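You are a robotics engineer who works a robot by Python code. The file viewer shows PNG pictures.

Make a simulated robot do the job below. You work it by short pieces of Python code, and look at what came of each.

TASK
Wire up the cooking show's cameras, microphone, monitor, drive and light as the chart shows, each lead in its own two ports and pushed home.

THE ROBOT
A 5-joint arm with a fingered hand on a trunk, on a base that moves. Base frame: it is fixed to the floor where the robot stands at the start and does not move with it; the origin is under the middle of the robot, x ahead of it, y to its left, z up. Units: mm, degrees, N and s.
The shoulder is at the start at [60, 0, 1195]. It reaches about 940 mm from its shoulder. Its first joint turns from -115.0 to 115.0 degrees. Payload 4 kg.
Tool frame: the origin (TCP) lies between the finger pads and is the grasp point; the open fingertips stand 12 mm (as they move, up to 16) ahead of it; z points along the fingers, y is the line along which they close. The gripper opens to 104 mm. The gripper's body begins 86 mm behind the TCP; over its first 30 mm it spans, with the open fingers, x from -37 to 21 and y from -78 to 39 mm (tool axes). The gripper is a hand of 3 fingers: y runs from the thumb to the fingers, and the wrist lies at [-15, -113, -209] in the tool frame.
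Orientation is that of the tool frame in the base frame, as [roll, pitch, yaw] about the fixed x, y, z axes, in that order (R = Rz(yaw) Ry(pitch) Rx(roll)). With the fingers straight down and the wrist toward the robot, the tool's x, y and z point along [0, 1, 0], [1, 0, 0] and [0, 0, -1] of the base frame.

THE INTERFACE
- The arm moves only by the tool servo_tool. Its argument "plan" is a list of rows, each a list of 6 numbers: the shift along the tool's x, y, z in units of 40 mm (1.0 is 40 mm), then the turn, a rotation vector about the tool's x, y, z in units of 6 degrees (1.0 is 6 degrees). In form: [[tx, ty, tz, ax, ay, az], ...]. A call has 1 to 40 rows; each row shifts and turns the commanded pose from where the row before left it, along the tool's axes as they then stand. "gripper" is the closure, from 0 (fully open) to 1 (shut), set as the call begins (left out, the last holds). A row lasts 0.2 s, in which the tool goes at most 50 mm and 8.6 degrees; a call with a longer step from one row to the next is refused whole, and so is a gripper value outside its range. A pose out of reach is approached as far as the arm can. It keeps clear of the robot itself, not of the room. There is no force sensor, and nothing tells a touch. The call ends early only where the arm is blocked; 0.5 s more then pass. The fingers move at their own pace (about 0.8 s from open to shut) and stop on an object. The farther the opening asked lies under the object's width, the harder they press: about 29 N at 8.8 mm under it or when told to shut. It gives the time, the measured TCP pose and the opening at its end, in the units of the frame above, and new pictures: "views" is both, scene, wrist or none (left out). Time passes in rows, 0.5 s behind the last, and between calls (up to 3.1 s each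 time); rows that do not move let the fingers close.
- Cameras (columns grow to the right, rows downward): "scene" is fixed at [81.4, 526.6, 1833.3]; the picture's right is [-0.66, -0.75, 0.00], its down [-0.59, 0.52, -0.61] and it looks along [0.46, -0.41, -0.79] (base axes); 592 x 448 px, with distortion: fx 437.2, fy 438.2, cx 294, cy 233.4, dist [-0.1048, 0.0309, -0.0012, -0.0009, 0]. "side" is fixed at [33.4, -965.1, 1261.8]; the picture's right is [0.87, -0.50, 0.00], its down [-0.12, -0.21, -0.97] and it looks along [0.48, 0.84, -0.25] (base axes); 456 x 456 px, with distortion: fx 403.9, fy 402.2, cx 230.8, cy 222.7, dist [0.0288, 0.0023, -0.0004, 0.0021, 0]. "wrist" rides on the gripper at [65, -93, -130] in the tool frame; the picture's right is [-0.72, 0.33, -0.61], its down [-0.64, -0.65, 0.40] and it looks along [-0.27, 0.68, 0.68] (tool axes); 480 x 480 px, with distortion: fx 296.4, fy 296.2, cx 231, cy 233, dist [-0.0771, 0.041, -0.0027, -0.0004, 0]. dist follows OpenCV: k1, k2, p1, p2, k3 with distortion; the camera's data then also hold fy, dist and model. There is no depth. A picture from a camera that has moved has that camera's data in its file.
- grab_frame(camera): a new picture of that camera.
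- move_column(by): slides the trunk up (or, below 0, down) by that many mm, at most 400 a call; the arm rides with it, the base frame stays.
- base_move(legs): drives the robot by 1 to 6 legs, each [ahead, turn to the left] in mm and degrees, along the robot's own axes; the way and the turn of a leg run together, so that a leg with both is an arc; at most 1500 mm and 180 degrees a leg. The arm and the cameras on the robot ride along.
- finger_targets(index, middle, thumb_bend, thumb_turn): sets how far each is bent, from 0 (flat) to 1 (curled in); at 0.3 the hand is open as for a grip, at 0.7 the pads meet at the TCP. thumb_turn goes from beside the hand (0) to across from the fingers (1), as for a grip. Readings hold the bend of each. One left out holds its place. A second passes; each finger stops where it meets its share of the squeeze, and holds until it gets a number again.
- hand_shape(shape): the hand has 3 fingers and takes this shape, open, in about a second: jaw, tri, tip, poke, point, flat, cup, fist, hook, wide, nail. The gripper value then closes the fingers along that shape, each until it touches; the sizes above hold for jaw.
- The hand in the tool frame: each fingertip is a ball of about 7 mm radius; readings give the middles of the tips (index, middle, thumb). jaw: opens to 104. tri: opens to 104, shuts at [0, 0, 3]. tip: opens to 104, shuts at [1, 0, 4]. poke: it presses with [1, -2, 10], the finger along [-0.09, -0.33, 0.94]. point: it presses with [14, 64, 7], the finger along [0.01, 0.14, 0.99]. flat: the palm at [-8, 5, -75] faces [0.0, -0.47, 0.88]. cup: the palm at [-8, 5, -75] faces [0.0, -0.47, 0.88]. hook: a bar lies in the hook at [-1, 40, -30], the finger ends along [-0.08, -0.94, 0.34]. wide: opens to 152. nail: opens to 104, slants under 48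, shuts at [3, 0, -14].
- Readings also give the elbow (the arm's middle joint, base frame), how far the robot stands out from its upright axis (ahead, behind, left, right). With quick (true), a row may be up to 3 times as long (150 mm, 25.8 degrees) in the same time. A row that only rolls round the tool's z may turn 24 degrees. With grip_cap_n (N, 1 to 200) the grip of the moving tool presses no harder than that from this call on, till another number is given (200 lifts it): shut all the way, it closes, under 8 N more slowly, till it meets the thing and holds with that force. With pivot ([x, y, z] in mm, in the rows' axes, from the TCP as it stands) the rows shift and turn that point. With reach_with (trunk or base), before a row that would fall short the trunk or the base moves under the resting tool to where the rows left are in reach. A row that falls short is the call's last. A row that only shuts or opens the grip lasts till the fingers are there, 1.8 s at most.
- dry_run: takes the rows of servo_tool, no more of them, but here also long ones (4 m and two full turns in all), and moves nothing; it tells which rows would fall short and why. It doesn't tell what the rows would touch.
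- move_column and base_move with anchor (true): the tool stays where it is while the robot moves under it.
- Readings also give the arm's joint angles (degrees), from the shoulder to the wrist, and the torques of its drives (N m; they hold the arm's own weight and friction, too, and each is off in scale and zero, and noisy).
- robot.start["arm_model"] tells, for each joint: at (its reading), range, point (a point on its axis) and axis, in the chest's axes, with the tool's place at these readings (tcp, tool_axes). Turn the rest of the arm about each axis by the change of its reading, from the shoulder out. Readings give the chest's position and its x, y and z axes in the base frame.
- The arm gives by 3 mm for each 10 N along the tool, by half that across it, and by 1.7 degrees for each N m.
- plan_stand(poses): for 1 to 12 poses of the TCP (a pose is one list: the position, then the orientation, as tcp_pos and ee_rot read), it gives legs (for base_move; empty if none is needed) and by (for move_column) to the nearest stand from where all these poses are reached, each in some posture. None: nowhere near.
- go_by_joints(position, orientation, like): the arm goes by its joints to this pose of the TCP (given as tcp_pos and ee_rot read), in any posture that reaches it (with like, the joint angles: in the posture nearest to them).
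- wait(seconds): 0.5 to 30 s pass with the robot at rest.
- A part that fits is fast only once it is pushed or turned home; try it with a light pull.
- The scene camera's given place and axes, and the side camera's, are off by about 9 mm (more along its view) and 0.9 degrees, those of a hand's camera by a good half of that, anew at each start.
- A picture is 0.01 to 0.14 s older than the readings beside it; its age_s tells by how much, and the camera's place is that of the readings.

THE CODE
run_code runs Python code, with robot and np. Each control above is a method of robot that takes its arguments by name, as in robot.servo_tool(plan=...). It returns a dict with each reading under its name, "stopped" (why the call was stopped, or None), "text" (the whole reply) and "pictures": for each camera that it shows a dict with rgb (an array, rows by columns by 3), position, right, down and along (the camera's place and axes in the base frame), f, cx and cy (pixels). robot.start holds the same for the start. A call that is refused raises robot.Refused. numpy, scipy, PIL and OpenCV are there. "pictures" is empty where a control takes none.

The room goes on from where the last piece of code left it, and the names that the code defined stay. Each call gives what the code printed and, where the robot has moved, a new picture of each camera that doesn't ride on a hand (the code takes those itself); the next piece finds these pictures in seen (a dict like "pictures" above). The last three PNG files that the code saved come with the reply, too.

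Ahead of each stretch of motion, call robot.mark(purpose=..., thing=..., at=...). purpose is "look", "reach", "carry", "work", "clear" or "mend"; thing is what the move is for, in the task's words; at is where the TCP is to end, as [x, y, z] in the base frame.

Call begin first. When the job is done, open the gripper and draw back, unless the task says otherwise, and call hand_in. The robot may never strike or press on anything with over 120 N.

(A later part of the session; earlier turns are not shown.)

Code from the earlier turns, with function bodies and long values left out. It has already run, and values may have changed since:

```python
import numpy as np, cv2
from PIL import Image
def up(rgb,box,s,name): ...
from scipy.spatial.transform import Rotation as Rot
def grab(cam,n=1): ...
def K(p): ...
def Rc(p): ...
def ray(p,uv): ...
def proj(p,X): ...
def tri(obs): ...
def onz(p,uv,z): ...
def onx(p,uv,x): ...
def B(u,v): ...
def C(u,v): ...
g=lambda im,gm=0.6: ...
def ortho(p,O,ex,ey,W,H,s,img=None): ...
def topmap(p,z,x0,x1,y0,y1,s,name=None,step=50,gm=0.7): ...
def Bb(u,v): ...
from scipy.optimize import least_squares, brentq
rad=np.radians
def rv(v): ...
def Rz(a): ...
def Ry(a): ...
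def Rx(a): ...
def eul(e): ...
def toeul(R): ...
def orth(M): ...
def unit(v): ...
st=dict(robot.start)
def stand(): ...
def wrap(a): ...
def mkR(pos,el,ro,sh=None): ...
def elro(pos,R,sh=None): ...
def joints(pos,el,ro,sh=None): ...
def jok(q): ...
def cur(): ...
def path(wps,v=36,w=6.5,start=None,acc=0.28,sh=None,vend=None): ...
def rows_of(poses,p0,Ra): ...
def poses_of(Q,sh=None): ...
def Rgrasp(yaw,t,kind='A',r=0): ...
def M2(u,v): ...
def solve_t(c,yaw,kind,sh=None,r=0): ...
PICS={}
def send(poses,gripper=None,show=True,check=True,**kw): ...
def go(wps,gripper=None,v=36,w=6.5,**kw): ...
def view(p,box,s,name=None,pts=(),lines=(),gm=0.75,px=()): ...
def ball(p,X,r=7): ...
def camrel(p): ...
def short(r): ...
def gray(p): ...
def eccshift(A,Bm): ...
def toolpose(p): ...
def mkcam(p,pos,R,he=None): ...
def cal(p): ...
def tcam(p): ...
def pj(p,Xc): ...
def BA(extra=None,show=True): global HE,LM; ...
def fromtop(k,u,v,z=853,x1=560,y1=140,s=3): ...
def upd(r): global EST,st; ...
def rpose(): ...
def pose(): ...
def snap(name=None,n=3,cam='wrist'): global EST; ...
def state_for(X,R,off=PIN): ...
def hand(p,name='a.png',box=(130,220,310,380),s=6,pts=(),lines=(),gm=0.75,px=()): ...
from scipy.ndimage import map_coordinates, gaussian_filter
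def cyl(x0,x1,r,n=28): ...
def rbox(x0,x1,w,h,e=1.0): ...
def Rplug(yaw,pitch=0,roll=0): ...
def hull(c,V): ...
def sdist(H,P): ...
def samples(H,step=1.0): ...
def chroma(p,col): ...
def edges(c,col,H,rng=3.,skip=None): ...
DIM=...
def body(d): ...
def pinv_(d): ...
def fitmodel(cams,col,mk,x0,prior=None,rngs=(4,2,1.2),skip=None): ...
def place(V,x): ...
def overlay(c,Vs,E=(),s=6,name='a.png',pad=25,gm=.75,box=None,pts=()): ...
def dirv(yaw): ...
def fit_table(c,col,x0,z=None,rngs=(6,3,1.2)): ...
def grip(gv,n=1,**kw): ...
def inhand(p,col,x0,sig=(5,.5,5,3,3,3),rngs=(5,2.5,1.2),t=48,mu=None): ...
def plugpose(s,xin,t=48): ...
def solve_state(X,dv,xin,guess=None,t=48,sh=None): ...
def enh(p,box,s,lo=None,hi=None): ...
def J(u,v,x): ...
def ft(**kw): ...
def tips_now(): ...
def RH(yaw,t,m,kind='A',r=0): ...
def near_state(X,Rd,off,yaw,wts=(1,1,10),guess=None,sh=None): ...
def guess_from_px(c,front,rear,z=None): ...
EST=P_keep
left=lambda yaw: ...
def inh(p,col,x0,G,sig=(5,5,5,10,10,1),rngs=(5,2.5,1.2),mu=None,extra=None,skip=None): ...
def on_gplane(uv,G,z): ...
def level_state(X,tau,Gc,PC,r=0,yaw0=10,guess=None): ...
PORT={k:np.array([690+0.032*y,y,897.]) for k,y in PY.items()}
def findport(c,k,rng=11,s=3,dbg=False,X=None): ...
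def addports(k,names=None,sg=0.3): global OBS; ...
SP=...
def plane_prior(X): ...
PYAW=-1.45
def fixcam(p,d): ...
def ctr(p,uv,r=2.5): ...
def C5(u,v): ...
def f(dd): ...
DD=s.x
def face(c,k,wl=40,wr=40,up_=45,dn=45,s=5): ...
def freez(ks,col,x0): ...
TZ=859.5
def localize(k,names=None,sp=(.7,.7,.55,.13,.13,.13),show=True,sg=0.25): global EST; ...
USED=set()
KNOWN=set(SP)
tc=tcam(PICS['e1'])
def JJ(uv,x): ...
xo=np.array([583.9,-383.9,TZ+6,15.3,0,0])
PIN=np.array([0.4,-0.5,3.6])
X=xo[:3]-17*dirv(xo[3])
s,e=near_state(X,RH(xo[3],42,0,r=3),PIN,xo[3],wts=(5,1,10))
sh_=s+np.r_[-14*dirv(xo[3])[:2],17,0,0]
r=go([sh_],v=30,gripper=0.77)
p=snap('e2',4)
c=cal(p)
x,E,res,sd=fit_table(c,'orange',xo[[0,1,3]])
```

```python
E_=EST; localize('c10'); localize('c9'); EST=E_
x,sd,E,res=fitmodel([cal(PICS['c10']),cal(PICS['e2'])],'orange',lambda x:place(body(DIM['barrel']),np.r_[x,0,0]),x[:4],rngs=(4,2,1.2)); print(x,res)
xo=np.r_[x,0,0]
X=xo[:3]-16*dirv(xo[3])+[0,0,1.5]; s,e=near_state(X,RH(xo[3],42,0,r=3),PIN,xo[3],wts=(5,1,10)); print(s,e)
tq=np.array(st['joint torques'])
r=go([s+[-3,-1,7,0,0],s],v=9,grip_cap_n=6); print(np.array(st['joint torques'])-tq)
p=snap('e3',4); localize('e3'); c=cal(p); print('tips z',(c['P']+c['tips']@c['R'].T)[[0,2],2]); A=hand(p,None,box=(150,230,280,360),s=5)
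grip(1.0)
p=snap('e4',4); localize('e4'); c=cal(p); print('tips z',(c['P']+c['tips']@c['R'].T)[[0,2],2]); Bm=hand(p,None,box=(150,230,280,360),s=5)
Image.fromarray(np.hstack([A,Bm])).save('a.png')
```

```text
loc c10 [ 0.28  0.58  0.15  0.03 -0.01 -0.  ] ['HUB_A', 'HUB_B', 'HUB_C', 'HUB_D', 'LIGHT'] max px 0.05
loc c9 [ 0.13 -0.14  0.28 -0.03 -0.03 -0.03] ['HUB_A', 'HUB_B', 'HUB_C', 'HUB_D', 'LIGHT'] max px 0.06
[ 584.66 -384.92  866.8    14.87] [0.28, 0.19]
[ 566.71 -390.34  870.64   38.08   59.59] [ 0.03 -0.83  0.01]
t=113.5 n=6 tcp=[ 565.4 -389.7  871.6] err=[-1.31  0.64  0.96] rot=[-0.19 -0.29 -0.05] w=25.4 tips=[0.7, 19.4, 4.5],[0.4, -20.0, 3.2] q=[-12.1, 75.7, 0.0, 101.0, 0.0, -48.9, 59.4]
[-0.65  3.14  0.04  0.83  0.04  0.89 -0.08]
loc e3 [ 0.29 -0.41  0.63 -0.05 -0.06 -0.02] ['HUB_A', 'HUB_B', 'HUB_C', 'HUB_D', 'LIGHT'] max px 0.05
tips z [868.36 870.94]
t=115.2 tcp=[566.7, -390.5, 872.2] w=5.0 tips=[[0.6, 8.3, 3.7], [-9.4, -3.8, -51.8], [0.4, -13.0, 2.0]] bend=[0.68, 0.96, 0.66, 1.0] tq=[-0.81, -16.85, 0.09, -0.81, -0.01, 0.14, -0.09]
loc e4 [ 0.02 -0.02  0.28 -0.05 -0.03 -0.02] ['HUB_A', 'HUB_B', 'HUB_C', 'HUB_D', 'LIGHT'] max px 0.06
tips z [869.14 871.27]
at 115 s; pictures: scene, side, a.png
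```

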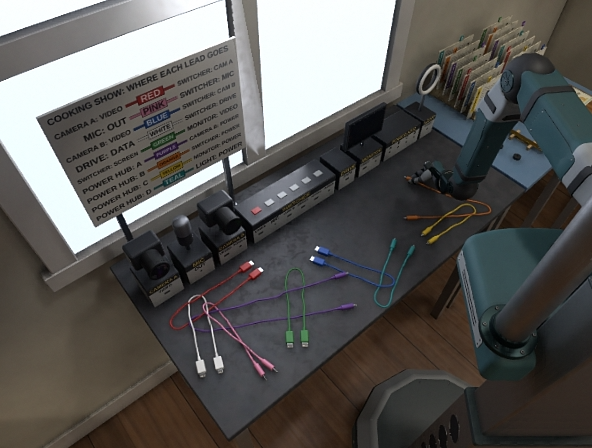

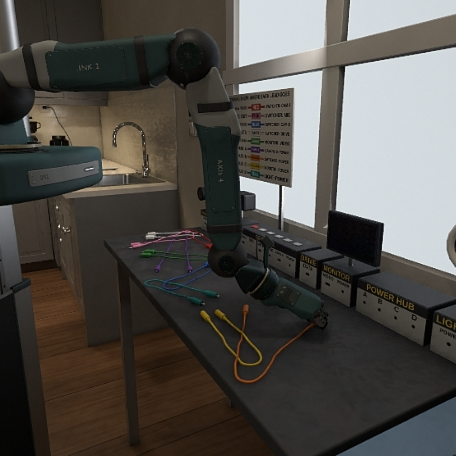

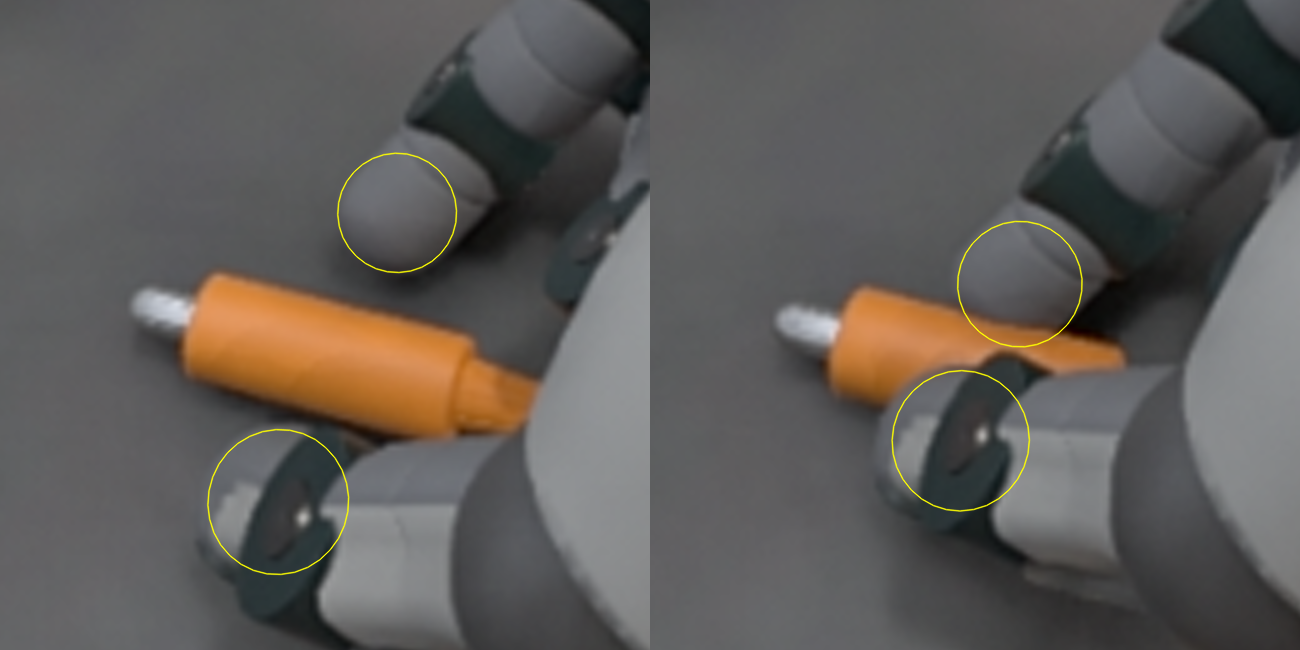

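```python
TZ=860.6
G=RH(0,42,0).T
c=cal(PICS['e4']); x,E,res,sd=fit_table(c,'orange',xo[[0,1,3]]); print(x,res)
def to_grip(x,c,G):
    M=G.T@c['R'].T@Rplug(*x[3:6]); e=Rot.from_matrix(M).as_euler('ZYX',degrees=True); return np.r_[G.T@c['R'].T@(x[:3]-c['P']),e[0],-e[1],e[2]]
def to_world(xin,P,R,G):
    M=R@G@Rplug(*xin[3:6]); e=Rot.from_matrix(M).as_euler('ZYX',degrees=True); return np.r_[P+R@G@xin[:3],e[0],-e[1],e[2]]
xin=to_grip(x,c,G); print('xin',xin,'tips',(c['tips']@G)[[0,2]])
def solve_state(X,dv,xin,G,guess=None,sh=None):
    ft_=G@xin[:3]; at=G@Rplug(*xin[3:6])[:,0]
    def f(s):
        R=mkR(s[:3],s[3],s[4],sh); return np.r_[s[:3]+R@ft_-X,100*(R@at-dv)]
    s=least_squares(f,np.r_[X-20*dv,40,70] if guess is None else guess); assert s.cost<1e-3 and s.x[3]>0,(s.cost,s.x); return s.x
N=dirv(PYAW)
s1=solve_state(PORT['HUB_B']-40*N,N,xin,G); print(s1,to_world(xin,s1[:3],mkR(s1[:3],*s1[3:]),G),joints(s1[:3],*s1[3:]))
robot.mark(purpose='carry',thing='orange lead to POWER HUB B',at=s1[:3].round().tolist())
s=cur(); r=go([s+[2,-1,14,0,0],s1],v=14,w=4,grip_cap_n=12)
p=snap('e5',5); localize('e5'); hand(p,box=(60,170,290,380),s=4.5)
xx,sd,E,res=inh(p,'orange',xin,G,sig=(3,.2,3,5,3,.1)); print(xx,sd,res)
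```

```text
[ 584.45 -382.98  866.6    16.11    0.      0.  ] [0.26]
xin [19.05  2.62 -5.7   1.2  -1.07 -2.73] tips [[ 2.92 -8.3  -2.35]
 [ 1.64 13.   -1.22]]
[ 621.78 -449.74  896.97   51.18   81.8 ] [ 641.08 -446.07  892.94   -1.45   -0.     20.66] [-10.4   72.55  85.62 -16.99  81.8  559.92]
t=118.1 n=12 tcp=[ 620.5 -448.5  895.3] err=[-1.28  1.24 -1.67] rot=[0.1  0.13 0.13] w=0.1 tips=[1.3, 2.3, 4.5],[-1.5, -6.5, 2.0] q=[-10.4, 72.8, 0.0, 85.5, 0.0, -17.1, 81.8]
loc e5 [ 0.62  0.06 -0.51  0.07  0.03 -0.06] ['HUB_A', 'HUB_B', 'HUB_C', 'HUB_D', 'LIGHT'] max px 0.15
Traceback (most recent call last):
  File "code54", line 20, in <module>
    xx,sd,E,res=inh(p,'orange',xin,G,sig=(3,.2,3,5,3,.1)); print(xx,sd,res)
                ~~~^^^^^^^^^^^^^^^^^^^^^^^^^^^^^^^^^^^^^^
  File "code41", line 5, in inh
    return fitmodel([c],col,lambda x:place(V,x)@G.T,x0,prior=pr,rngs=rngs,skip=skip)
  File "code19", line 49, in fitmodel
    s=least_squares(f,x,diff_step=None,x_scale=1.0); x=s.x
  File "code19", line 47, in f
    V=mk(x); r=[sdist(hull(c,V),e)/0.5 for c,e in zip(cams,E) if len(e)]; r=np.concatenate(r); r=np.sign(r)*np.sqrt(np.log1p(r*r/(1+(rng>2)*3)))
                                                                            ~~~~~~~~~~~~~~^^^
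ValueError: need at least one array to concatenate
at 118 s; pictures: scene, side, a.png
```

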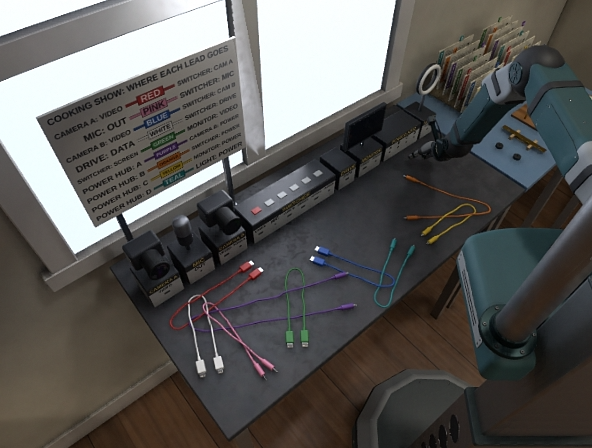

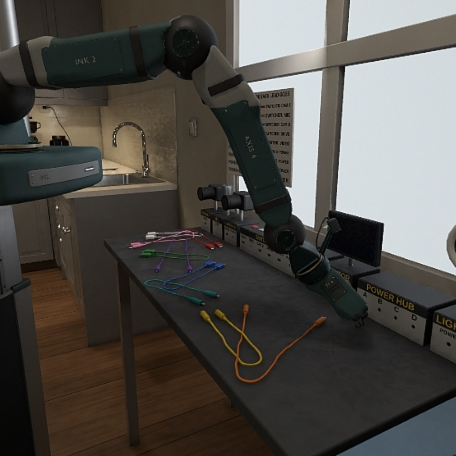

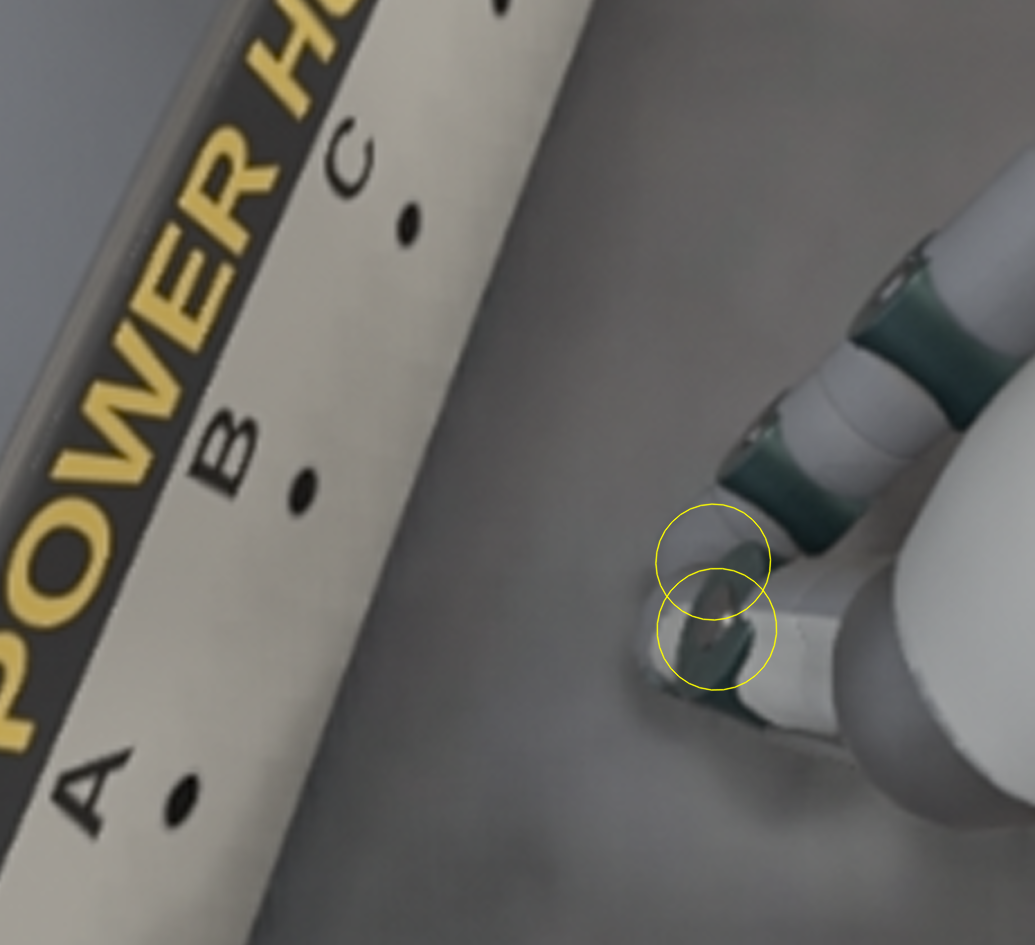

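```python
E_=EST
def fitb(cams,col,mk,x0,rngs=(4,2,1.2),prior=None):
    x=np.r_[x0,0.]
    for rng in rngs:
        E=[edges(c,col,hull(c,mk(x)),rng) for c in cams]
        def f(x):
            V=mk(x); r=np.concatenate([(sdist(hull(c,V),e)-x[-1])/0.4 for c,e in zip(cams,E) if len(e)]); r=np.sign(r)*np.sqrt(np.log1p(r*r/(1+(rng>2)*3)))
            return np.r_[r,prior(x)] if prior else r
        s=least_squares(f,x); x=s.x
    return x,np.sqrt(np.diag(np.linalg.pinv(s.jac.T@s.jac))),[round(float(np.median(np.abs(sdist(hull(c,mk(x)),e)-x[-1]))),2) for c,e in zip(cams,E)]
mkb=lambda x:place(body(DIM['barrel']),np.r_[x[:4],0,0])
for ks in (['c10','e2'],['c10','e3'],['e2','e3'],['c10','e2','e3']): print(ks,*fitb([cal(PICS[k]) for k in ks],'orange',mkb,[584.7,-385,866,15]))
for k in ('c2','c6','e1'): localize(k,show=False)
EST=E_
for ks in (['c2','e1'],['c6','e1'],['c2','c6']): print(ks,*fitb([cal(PICS[k]) for k in ks],'orange',mkb,[477.4,-255.5,865,54.2]))
def hp(im): return (gaussian_filter(im,1.0)-gaussian_filter(im,7)).astype(np.float32)
for a,b,O,Wd,H in (('b1','e1',[650,-110,0],70,70),('c10','e5',[670,-400,0],100,30),('c2','e1',[640,-170,0],90,70),('c2','b1',[640,-110,0],90,70)):
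    out=[]
    for z in range(852,871,2):
        A,Bm=[hp(ortho(cal(PICS[k]),[O[0],O[1],z],[0,-1,0],[-1,0,0],Wd,H,1,gray(PICS[k]))) for k in (a,b)]; out.append(round(float(np.corrcoef(A[5:-5,5:-5].ravel(),Bm[5:-5,5:-5].ravel())[0,1]),2))
    print(a,b,out)
Image.fromarray(np.hstack([enh(PICS['c10'],(40,250,120,360),7),enh(PICS['b1'],(90,210,170,320),7)])).save('a.png')
```

```text
['c10', 'e2'] [ 584.7  -384.85  867.26   15.03   -0.4 ] [0.04 0.03 0.07 0.11 0.03] [0.1, 0.11]
['c10', 'e3'] [ 584.7  -384.84  867.27   15.05   -0.39] [0.04 0.03 0.05 0.1  0.03] [0.1, 0.11]
['e2', 'e3'] [ 585.09 -385.12  866.55   15.11   -0.39] [0.24 0.2  0.48 0.14 0.05] [0.09, 0.12]
['c10', 'e2', 'e3'] [ 584.71 -384.85  867.27   15.03   -0.41] [0.03 0.03 0.05 0.09 0.02] [0.11, 0.1, 0.12]
['c2', 'e1'] [ 478.01 -255.24  864.54   54.16   -0.2 ] [0.06 0.06 0.25 0.14 0.03] [0.03, 0.12]
['c6', 'e1'] [ 478.17 -255.09  865.82   54.15   -0.26] [0.06 0.05 0.15 0.11 0.03] [0.05, 0.11]
['c2', 'c6'] [ 478.46 -255.09  866.72   54.2    -0.33] [0.19 0.08 0.52 0.12 0.05] [0.19, 0.11]
b1 e1 [-0.01, -0.01, -0.01, -0.01, -0.02, -0.02, -0.02, -0.03, -0.03, -0.04]
c10 e5 [0.3, 0.33, 0.37, 0.41, 0.43, 0.44, 0.43, 0.41, 0.41, 0.42]
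c2 e1 [0.79, 0.8, 0.81, 0.82, 0.82, 0.81, 0.8, 0.78, 0.76, 0.74]
c2 b1 [-0.06, -0.06, -0.06, -0.06, -0.06, -0.06, -0.06, -0.06, -0.06, -0.05]
at 118 s; pictures: a.png
```

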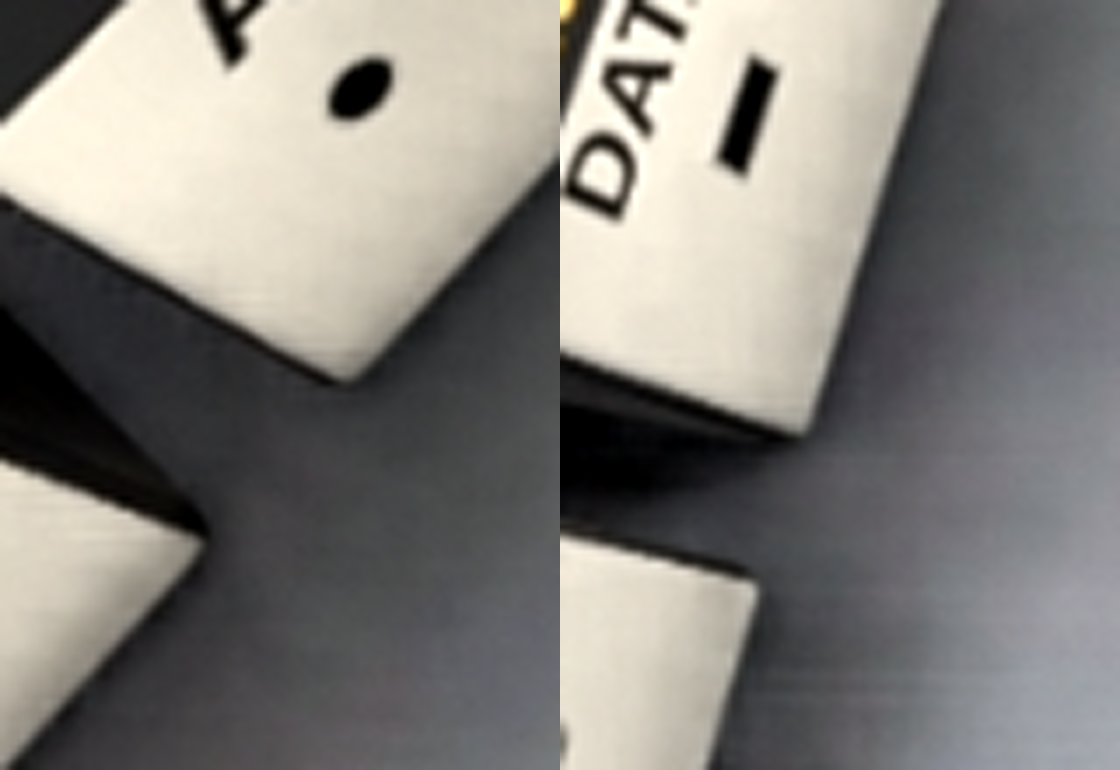

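```python
TZ=861.5; DIM['barrel'].update(r=5.75)
robot.mark(purpose='mend',thing='orange lead, first plug',at=[566,-390,871])
s,e=near_state(xo[:3]-16*dirv(17)+[0,0,1.5],RH(17,42,0,r=3),PIN,17,wts=(5,1,10))
r=go([s+np.r_[-10*dirv(17)[:2],16,0,0]],v=22,gripper=0.77,grip_cap_n=200)
p=snap('e6',4); localize('e6'); c=cal(p); x,E,res,sd=fit_table(c,'orange',[584.5,-384,17],rngs=(9,5,2.5,1.2)); print(x,res); hand(p,box=(110,200,310,380),s=4,lines=[place(np.array([[9,0,0],[-30,0,0.]]),x)]);
```

```text
t=120.1 n=8 tcp=[ 557.4 -394.3  887.2] err=[-0.1  -0.43  0.4 ] rot=[-0.03 -0.11 -0.13] w=24.2 tips=[0.9, 19.4, 3.9],[0.7, -20.0, 3.0] q=[-11.4, 71.7, 0.0, 103.9, 0.0, -45.5, 56.4]
loc e6 [ 0.89 -0.32  0.39  0.03 -0.04  0.02] ['HUB_A', 'HUB_B', 'HUB_C', 'HUB_D', 'LIGHT'] max px 0.11
[ 587.71 -384.81  867.25   19.12    0.      0.  ] [0.12]
at 120 s; pictures: scene, side, a.png
```

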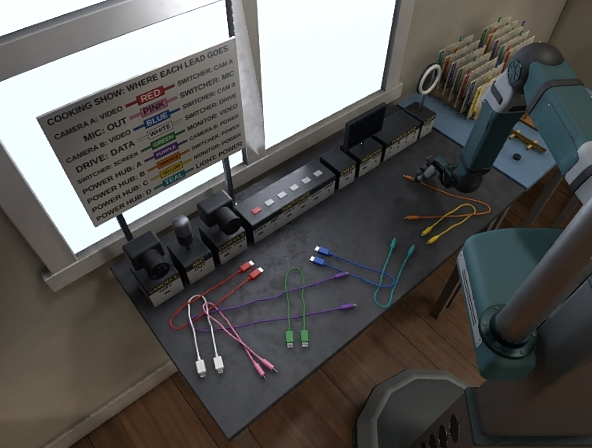

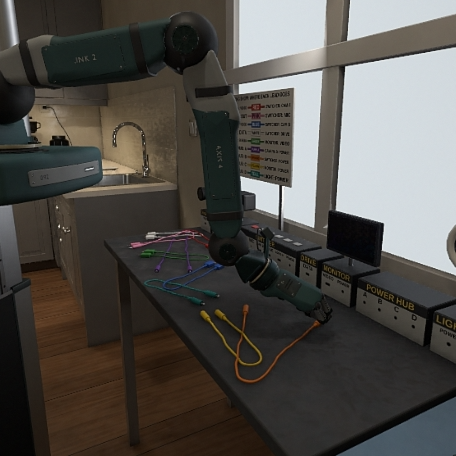

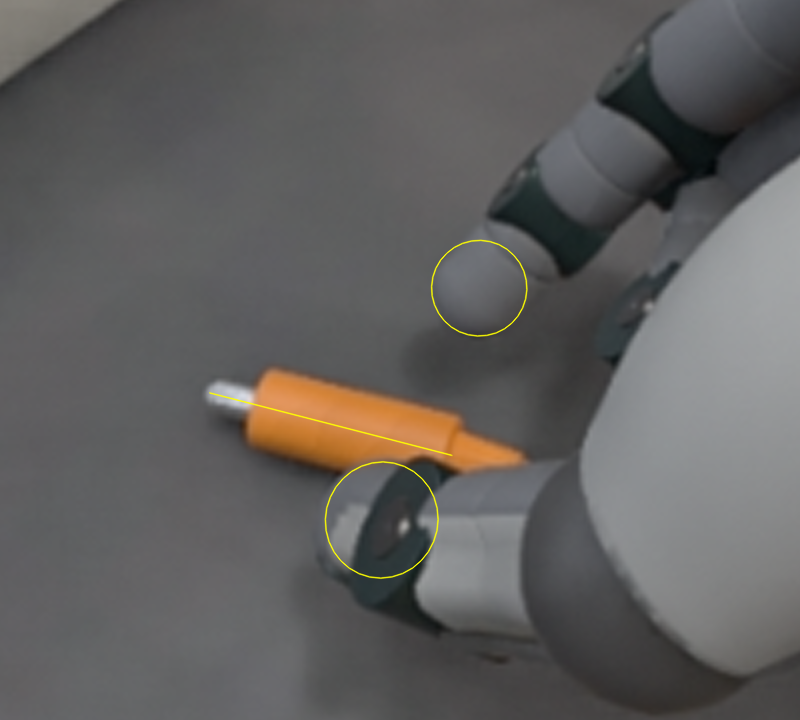

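```python
xo=x.copy(); PIN=np.array([0.5,-1.5,3.5])
X=xo[:3]-16*dirv(xo[3])+[0,0,1.3]; s,e=near_state(X,RH(xo[3],37,0,r=1),PIN,xo[3],wts=(5,1,10)); print(s,e)
tq=np.array(st['joint torques'])
r=go([s+[-3,-1,7,0,0],s],v=9,grip_cap_n=4); print(np.array(st['joint torques'])-tq)
grip(1.0)
ims=[]
def look(k):
    p=snap(k,4); localize(k,show=False); c=cal(p); ims.append(hand(p,None,box=(160,245,270,345),s=4.5))
    try: xx,sd,E,res=inh(p,'orange',[19,1.5,-5.5,0,0,0],G,sig=(3,.05,5,5,2,.1)); print(k,'tcp z',c['P'][2].round(2),xx,res)
    except Exception as ex: print(k,'no plug')
G=RH(0,37,0).T; look('e7')
s=cur(); r=go([s+[0,0,10,0,0]],v=6); look('e8')
r=upd(robot.wait(seconds=2)); print(st['gripper_width'],st['fingertips']); look('e9')
Image.fromarray(np.hstack(ims)).save('a.png')
```

```text
[ 570.71 -392.34  870.99   40.06   52.82] [ 0.02 -0.59  0.01]
t=121.8 n=6 tcp=[ 569.6 -393.   872.3] err=[-1.11 -0.66  1.31] rot=[ 0.15 -0.18 -0.18] w=24.4 tips=[0.9, 19.4, 3.9],[0.9, -19.7, 2.8] q=[-12.3, 74.5, 0.0, 99.8, 0.0, -44.3, 53.1]
[-0.11  1.32  0.    0.49  0.    0.81 -0.16]
t=122.5 tcp=[570.9, -392.6, 872.9] w=3.6 tips=[[1.7, 11.0, 5.4], [-9.0, -3.8, -46.7], [-0.2, -12.4, 3.8]] bend=[0.65, 0.93, 0.67, 1.0] tq=[-1.12, -17.81, 0.21, -1.28, 0.01, 0.08, -0.01]
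e7 tcp z 872.57 [19.16  1.49 -4.92  2.87  3.    0.  ] [0.1]
t=123.8 n=5 tcp=[ 570.8 -391.9  882.7] err=[0.15 0.7  0.13] rot=[-0.1   0.27  0.32] w=3.6 tips=[1.0, 9.0, 4.4],[0.4, -12.3, 3.2] q=[-12.3, 72.8, 0.0, 101.1, 0.0, -43.8, 52.8]
e8 tcp z 881.4 [19.46  1.5  -7.8   4.42 -0.38  0.  ] [0.17]
5.2 [[1.0, 9.0, 4.4], [-9.2, -3.1, -53.5], [0.8, -12.0, 2.7]]
e9 tcp z 881.11 [19.55  1.5  -6.47  2.43 -0.25  0.  ] [0.16]
at 126 s; pictures: scene, side, a.png
```

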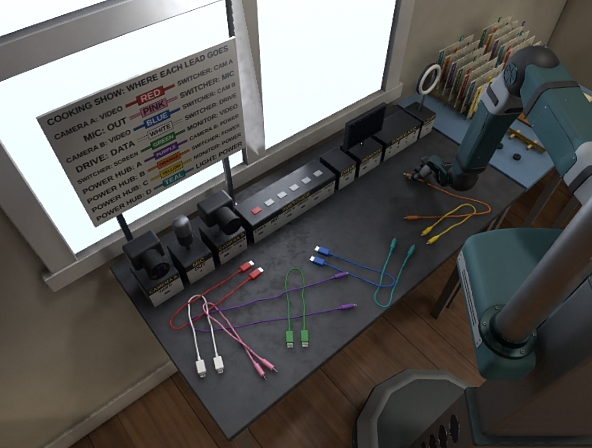

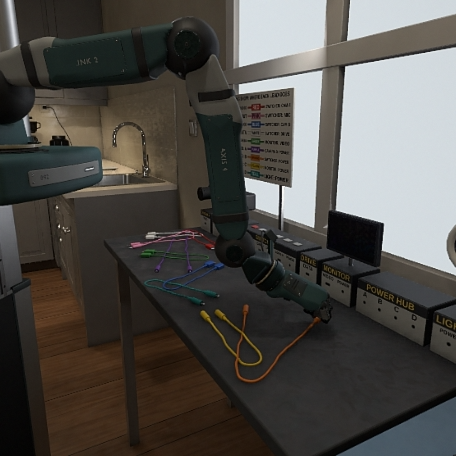

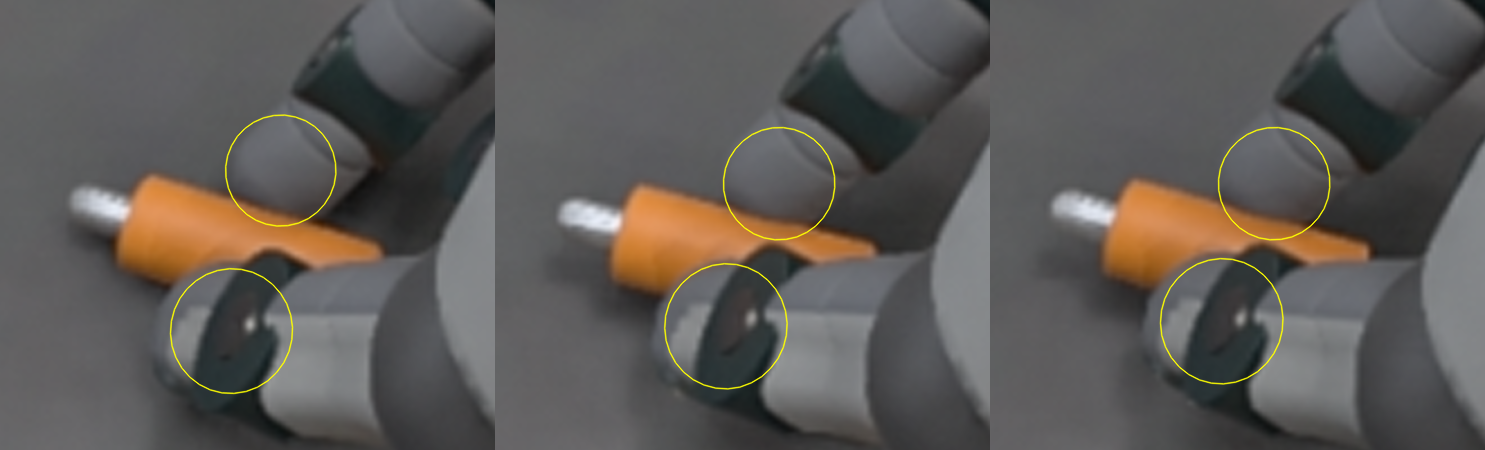

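```python
xin=np.array([19.55,1.5,-6.2,2.4,0,0])
s1=solve_state(PORT['HUB_B']-25*N,N,xin,G); print(s1,to_world(xin,s1[:3],mkR(s1[:3],*s1[3:]),G))
robot.mark(purpose='carry',thing='orange lead to POWER HUB B',at=s1[:3].round().tolist())
s=cur(); r=go([s1+np.r_[-15*N[:2],-2,0,0],s1],v=13,w=3.5)
p=snap('e10',5); localize('e10')
xx,sd,E,res=inh(p,'orange',xin,G,sig=(3,.05,5,5,2,.1)); print(xx,sd,res)
c=cal(p); xw=to_world(xx,c['P'],c['R'],G); print(xw, Rz(-PYAW)@(xw[:3]-PORT['HUB_B']))
overlay(c,[place(body(DIM['barrel']),xw),place(pinv_(DIM['barrel']),xw)],E[0],s=7,box=np.array([130,240,270,350]),pts=[PORT['HUB_B']]);
```

```text
[ 636.4  -449.3   898.21   57.86   80.77] [ 656.07 -446.45  892.94   -1.45   -0.     26.22]
t=129.3 n=16 tcp=[ 635.6 -449.   896.9] err=[-0.8   0.3  -1.31] rot=[ 0.04 -0.26 -0.02] w=0.0 tips=[2.4, 4.1, 4.5],[-0.8, -6.7, 3.0] q=[-11.1, 73.2, 0.0, 78.9, 0.0, -4.4, 81.0]
loc e10 [ 0.22  0.41 -0.31  0.06  0.01 -0.01] ['HUB_A', 'HUB_B', 'HUB_C', 'HUB_D', 'LIGHT'] max px 0.35
Traceback (most recent call last):
  File "code58", line 7, in <module>
    xx,sd,E,res=inh(p,'orange',xin,G,sig=(3,.05,5,5,2,.1)); print(xx,sd,res)
                ~~~^^^^^^^^^^^^^^^^^^^^^^^^^^^^^^^^^^^^^^^
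  File "code41", line 5, in inh
    return fitmodel([c],col,lambda x:place(V,x)@G.T,x0,prior=pr,rngs=rngs,skip=skip)
  File "code19", line 49, in fitmodel
    s=least_squares(f,x,diff_step=None,x_scale=1.0); x=s.x
  File "code19", line 47, in f
    V=mk(x); r=[sdist(hull(c,V),e)/0.5 for c,e in zip(cams,E) if len(e)]; r=np.concatenate(r); r=np.sign(r)*np.sqrt(np.log1p(r*r/(1+(rng>2)*3)))
                                                                            ~~~~~~~~~~~~~~^^^
ValueError: need at least one array to concatenate
at 129 s; pictures: scene, side
```

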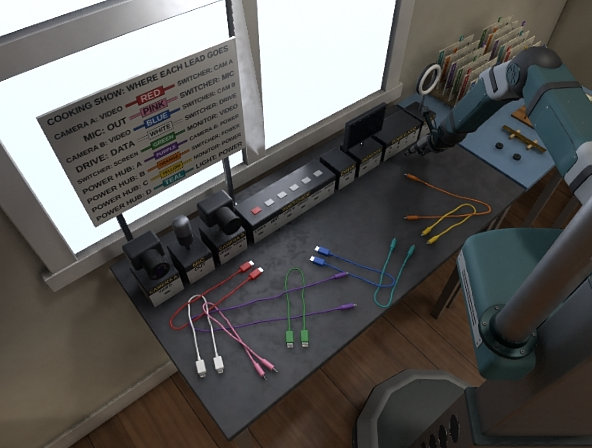

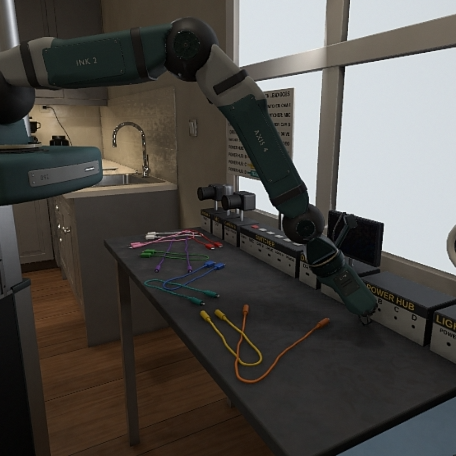

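```python
robot.mark(purpose='mend',thing='orange lead, first plug',at=[575,-397,871])
c=cal(PICS['e10']); Dn=fixcam(seen['side'],DD); Dn['f32']=Dn['rgb'].astype(float)
x,E,res,sd=fit_table(Dn,'orange',[594,-390,20],rngs=(5,2.5,1.2)); print(x,res)
s,e=near_state(x[:3]-16*dirv(x[3])+[0,0,1.5],RH(x[3],37,0,r=1),PIN,x[3],wts=(5,1,10))
r=go([s+np.r_[-10*dirv(x[3])[:2],16,0,0]],v=22,gripper=0.77,grip_cap_n=200)
p=snap('g1',4); localize('g1'); c=cal(p); x,E,res,sd=fit_table(c,'orange',x[[0,1,3]],rngs=(9,5,2.5,1.2)); print(x,res); hand(p,box=(110,200,310,380),s=4,lines=[place(np.array([[9,0,0],[-30,0,0.]]),x)]);
```

```text
[ 588.95 -393.2   867.25   17.47    0.      0.  ] [0.19]
t=131.4 n=9 tcp=[ 560.4 -403.9  888.6] err=[-1.74 -0.63  1.47] rot=[-0.1   0.44  0.19] w=23.7 tips=[-0.5, 19.1, 4.0],[-0.7, -20.3, 3.1] q=[-10.8, 71.8, 0.0, 102.6, 0.0, -45.0, 53.9]
loc g1 [ 0.8  -0.1   0.32  0.08 -0.04 -0.01] ['HUB_A', 'HUB_B', 'HUB_C', 'HUB_D', 'LIGHT'] max px 0.1
[ 590.34 -392.8   867.25   16.82    0.      0.  ] [0.1]
at 131 s; pictures: scene, side, a.png
```

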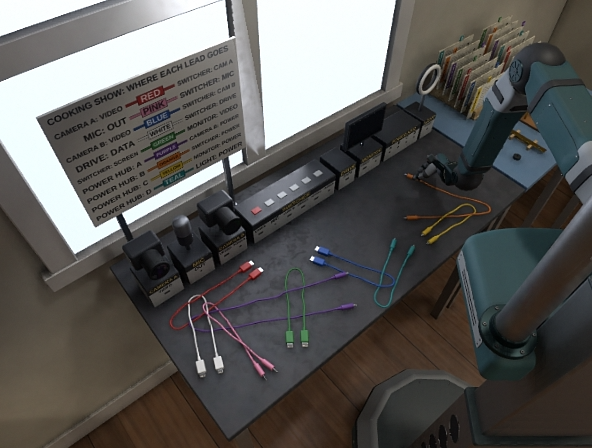

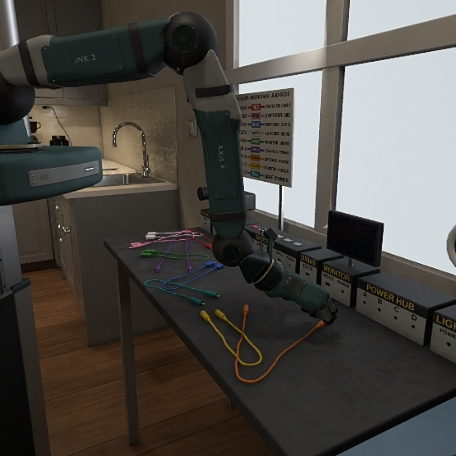

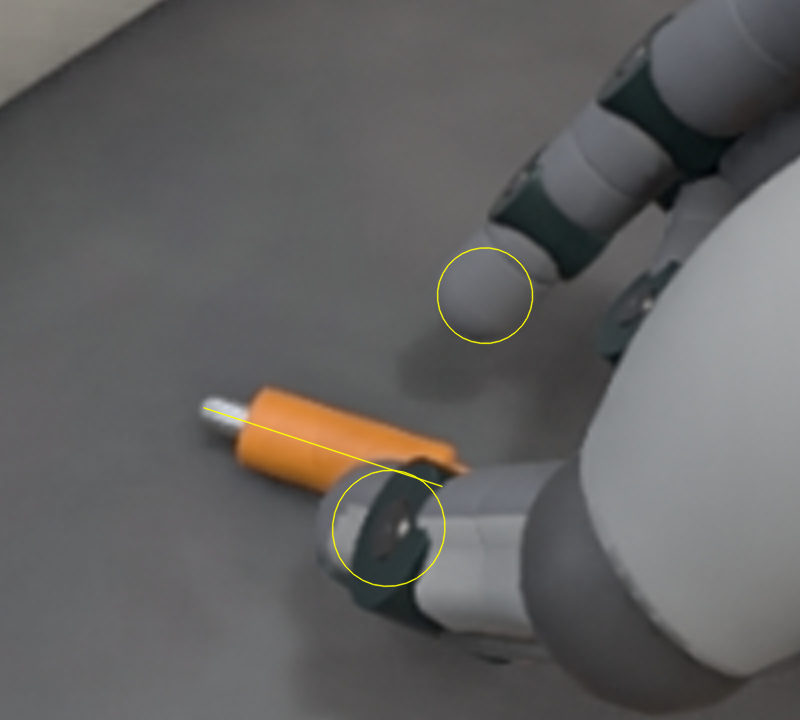

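```python
xo=x.copy()
X=xo[:3]-17*dirv(xo[3])+[0,0,0.3]; s,e=near_state(X,RH(xo[3],39,0,r=1),PIN,xo[3],wts=(5,1,10)); print(s,e)
tq=np.array(st['joint torques'])
r=go([s+[-3,-1,7,0,0],s],v=9); print(np.array(st['joint torques'])-tq)
grip(0.935)
ims=[]; G=RH(0,39,0).T
def look(k):
    p=snap(k,4); localize(k,show=False); c=cal(p); ims.append(hand(p,None,box=(160,245,270,345),s=3.6))
    try: xx,sd,E,res=inh(p,'orange',[20,1.5,-5.5,0,0,0],G,sig=(3,.05,5,5,2,.1)); print(k,'tcp',c['P'],xx,res); return True
    except Exception as ex: print(k,'no plug'); return False
look('g2')
s=cur(); r=go([s+[0,0,10,0,0]],v=6); ok=look('g3')
for k in ('g4','g5'):
    if ok and st['gripper_width']>2:
        s=cur(); r=go([s+np.r_[5*dirv(xo[3])[:2],0,0,0]],v=5); ok=look(k)
Image.fromarray(np.hstack(ims)).save('a.png')
```

```text
[ 571.99 -399.97  869.87   38.4    55.39] [ 0.04 -1.18  0.02]
t=132.8 n=6 tcp=[ 570.5 -401.1  872.3] err=[-1.49 -1.13  2.43] rot=[ 0.1  -0.52 -0.32] w=24.2 tips=[0.4, 17.1, 4.4],[-0.7, -20.3, 3.1] q=[-11.7, 75.7, 0.0, 99.0, 0.0, -46.6, 55.8]
[-1.9   4.03  0.12  1.03  0.03  1.21 -0.11]
t=133.5 tcp=[571.6, -400.1, 871.2] w=10.1 tips=[[1.1, 14.1, 3.2], [-8.6, -4.0, -46.8], [0.9, -13.1, 2.7]] bend=[0.63, 0.93, 0.67, 1.0] tq=[-1.37, -15.31, 0.27, -0.41, -0.02, 0.7, -0.06]
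g2 tcp [ 572.3  -400.58  872.06] [19.3   1.48 -3.04  3.26  4.29  0.  ] [0.14]
t=135.0 n=5 tcp=[ 571.5 -398.7  878.6] err=[-0.8   1.88 -3.46] rot=[ 0.31  0.39 -0.05] w=8.7 tips=[1.3, 12.1, 3.6],[-0.1, -10.9, 3.2] q=[-11.8, 74.3, 0.0, 100.1, 0.0, -46.1, 55.8]
g3 tcp [ 572.54 -399.32  879.44] [18.66  1.49 -4.1   4.93  3.15  0.  ] [0.14]
t=135.9 n=4 tcp=[ 576.1 -396.9  879. ] err=[-1.23  0.97 -0.44] rot=[-0.12  0.1  -0.06] w=8.8 tips=[1.3, 12.1, 3.6],[-0.1, -10.9, 3.2] q=[-12.1, 74.4, 0.0, 99.4, 0.0, -45.6, 55.7]
g4 tcp [ 577.27 -398.27  879.38] [18.61  1.49 -4.16  4.86  2.92  0.  ] [0.15]
t=137.0 n=4 tcp=[ 581.7 -395.5  878.3] err=[-0.36  1.33 -1.08] rot=[ 0.21 -0.1  -0.16] w=8.8 tips=[1.3, 12.1, 3.6],[-0.1, -10.9, 3.2] q=[-12.5, 74.6, 0.0, 98.7, 0.0, -45.0, 56.0]
g5 tcp [ 582.19 -395.95  878.94] [18.61  1.49 -4.2   5.15  3.21  0.  ] [0.13]
at 137 s; pictures: scene, side, a.png
```

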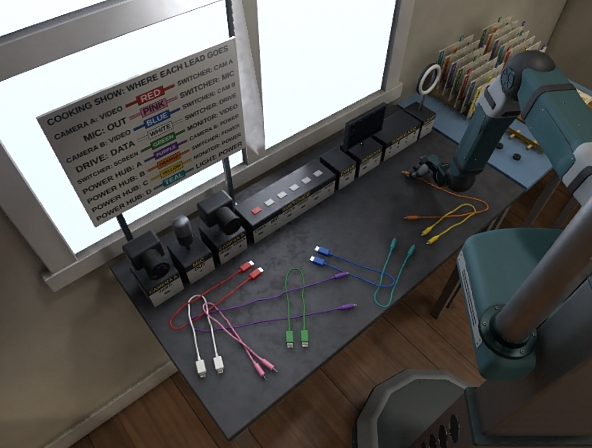

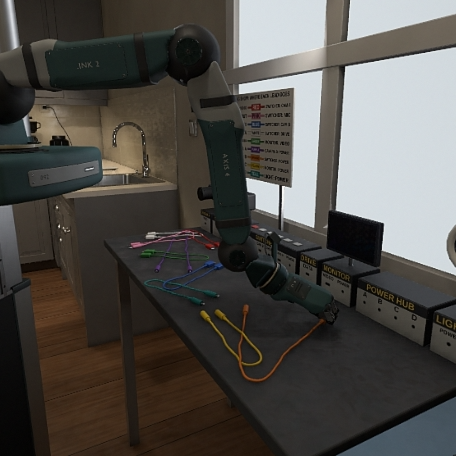

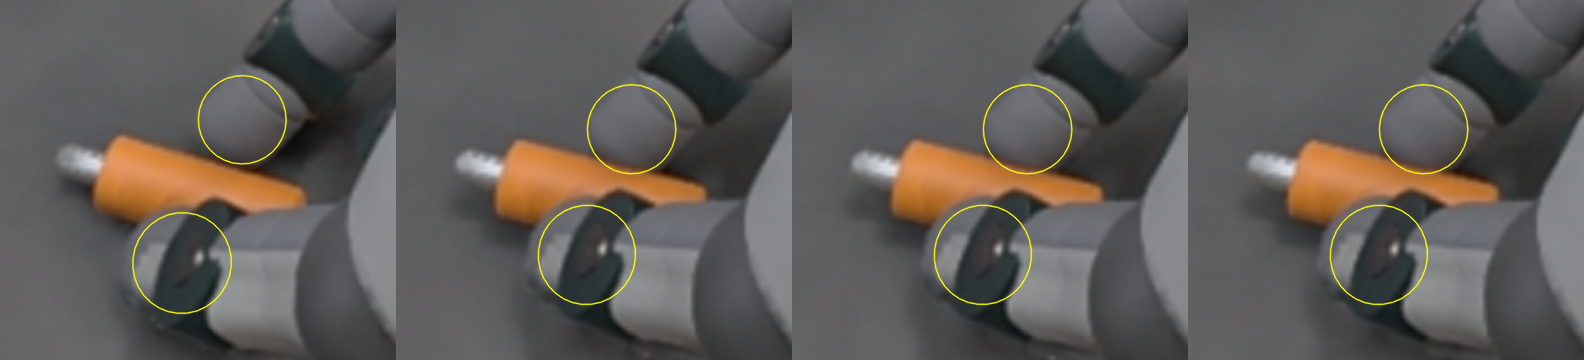

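```python
xin=np.array([18.9,0.6,-5.6,4.3,0,0])
xin,sd,E,res=inh(PICS['g5'],'orange',xin,G,sig=(3,.05,5,5,1,.1)); print(xin,res)
s1=solve_state(PORT['HUB_B']-25*N,N,xin,G); print(s1,to_world(xin,s1[:3],mkR(s1[:3],*s1[3:]),G))
robot.mark(purpose='carry',thing='orange lead to POWER HUB B',at=s1[:3].round().tolist())
r=go([s1+np.r_[-12*N[:2],-1,0,0],s1],v=13,w=3.5)
p=snap('g6',5); localize('g6')
xx,sd,E,res=inh(p,'orange',xin,G,sig=(3,.05,5,5,1,.1)); print(xx,sd,res)
c=cal(p); xw=to_world(xx,c['P'],c['R'],G); print(xw, Rz(-PYAW)@(xw[:3]-PORT['HUB_B']))
overlay(c,[place(body(DIM['barrel']),xw),place(pinv_(DIM['barrel']),xw)],E[0],s=7,box=np.array([130,240,270,350]),pts=[PORT['HUB_B']]);
```

```text
[18.93  0.59 -5.69  3.92  0.94  0.  ] [0.16]
[ 637.19 -448.14  898.58   58.35   83.25] [ 656.07 -446.45  892.94   -1.45   -0.     27.71]
t=140.7 n=15 tcp=[ 636.2 -447.8  898.3] err=[-0.99  0.34 -0.28] rot=[-0.35 -0.05  0.28] w=7.6 tips=[0.2, 10.8, 3.8],[-0.1, -10.9, 3.2] q=[-11.3, 72.9, 0.0, 78.9, 0.0, -3.6, 82.8]
loc g6 [ 0.54  0.85  0.37  0.05 -0.02  0.05] ['HUB_A', 'HUB_B', 'HUB_C', 'HUB_D', 'LIGHT'] max px 0.23
Traceback (most recent call last):
  File "code61", line 8, in <module>
    xx,sd,E,res=inh(p,'orange',xin,G,sig=(3,.05,5,5,1,.1)); print(xx,sd,res)
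                ~~~^^^^^^^^^^^^^^^^^^^^^^^^^^^^^^^^^^^^^^^
  File "code41", line 5, in inh
    return fitmodel([c],col,lambda x:place(V,x)@G.T,x0,prior=pr,rngs=rngs,skip=skip)
  File "code19", line 49, in fitmodel
    s=least_squares(f,x,diff_step=None,x_scale=1.0); x=s.x
  File "code19", line 47, in f
    V=mk(x); r=[sdist(hull(c,V),e)/0.5 for c,e in zip(cams,E) if len(e)]; r=np.concatenate(r); r=np.sign(r)*np.sqrt(np.log1p(r*r/(1+(rng>2)*3)))
                                                                            ~~~~~~~~~~~~~~^^^
ValueError: need at least one array to concatenate
at 141 s; pictures: scene, side
```

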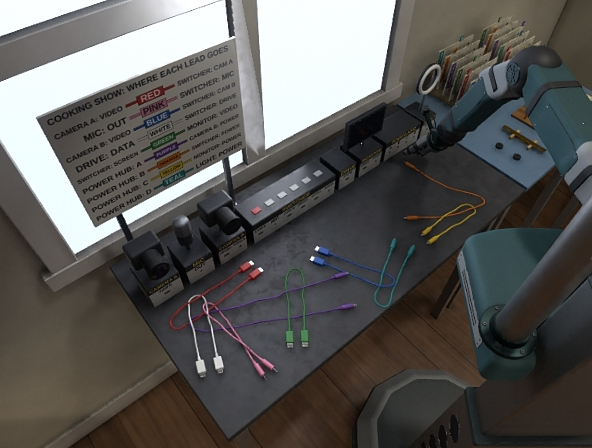

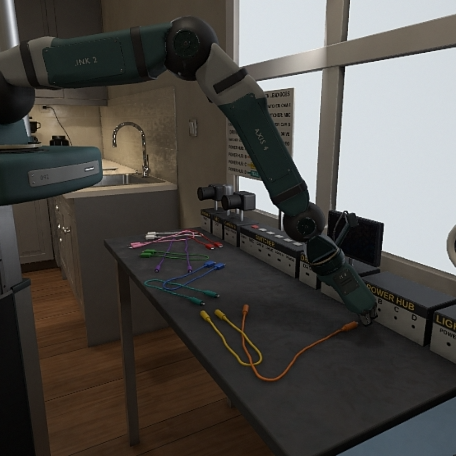

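```python
c=cal(PICS['g6']); A=view(c,(120,230,330,420),4,gm=.7)
Dn=fixcam(snap('d10',10,'side'),DD); x,E,res,sd=fit_table(Dn,'orange',guess_from_px(Dn,(357,324.5),(343,329)),rngs=(5,2.5,1.2)); print(x,res)
Bm=view(Dn,(210,270,400,400),4,gm=.6); Bm=cv2.copyMakeBorder(Bm,0,A.shape[0]-Bm.shape[0],0,0,cv2.BORDER_CONSTANT)
Image.fromarray(np.hstack([A,Bm])).save('a.png')
```

```text
[ 628.51 -432.46  867.25    4.93    0.      0.  ] [0.22]
at 141 s; pictures: a.png
```

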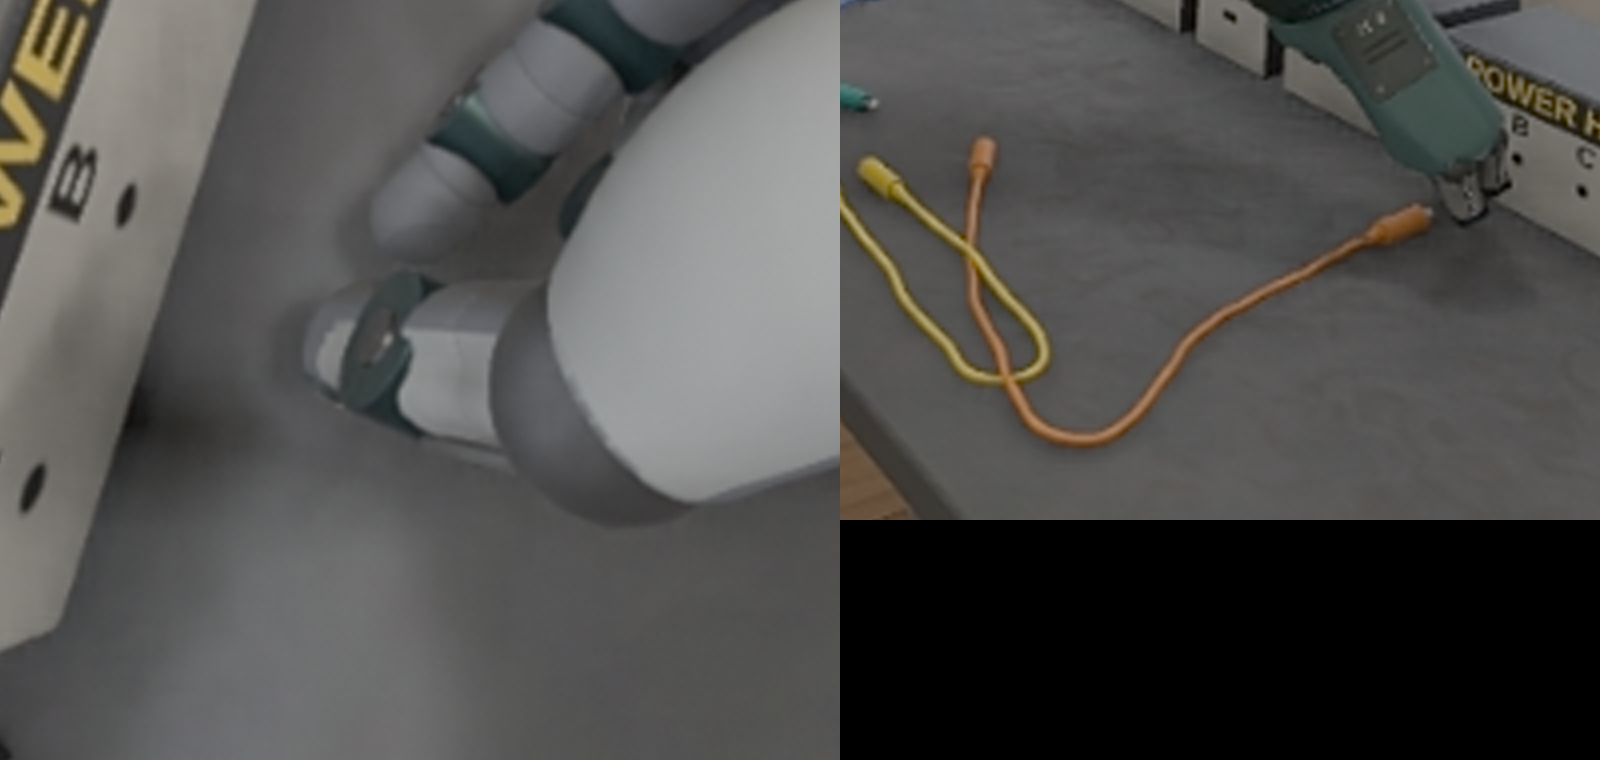

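```python
robot.mark(purpose='mend',thing='orange lead, first plug',at=[612,-436,871])
s,e=near_state(x[:3]-17*dirv(x[3])+[0,0,1.0],RH(x[3],47,0,r=5),PIN,x[3],wts=(5,5,2)); print(s,e)
r=go([s+np.r_[-10*dirv(x[3])[:2],16,0,0]],v=18,w=5,gripper=0.77)
p=snap('h1',4); localize('h1'); c=cal(p); x,E,res,sd=fit_table(c,'orange',x[[0,1,3]],rngs=(9,5,2.5,1.2)); print(x,res); hand(p,box=(110,200,310,380),s=4,lines=[place(np.array([[9,0,0],[-30,0,0.]]),x)]);
```

```text
[ 608.99 -436.1   870.1    36.53   65.78] [ 0.46 -0.39  5.05]
t=143.0 n=9 tcp=[ 597.7 -438.3  886.9] err=[-1.32 -1.34  0.8 ] rot=[-0.09  0.22  0.04] w=24.3 tips=[0.2, 19.3, 5.0],[-0.1, -20.7, 3.0] q=[-10.0, 76.1, 0.0, 93.0, 0.0, -42.4, 65.6]
loc h1 [ 0.81  0.16  0.28  0.04 -0.02 -0.02] ['HUB_A', 'HUB_B', 'HUB_C', 'HUB_D', 'LIGHT'] max px 0.09
[ 628.85 -433.14  867.25    4.55    0.      0.  ] [0.11]
at 143 s; pictures: scene, side, a.png
```

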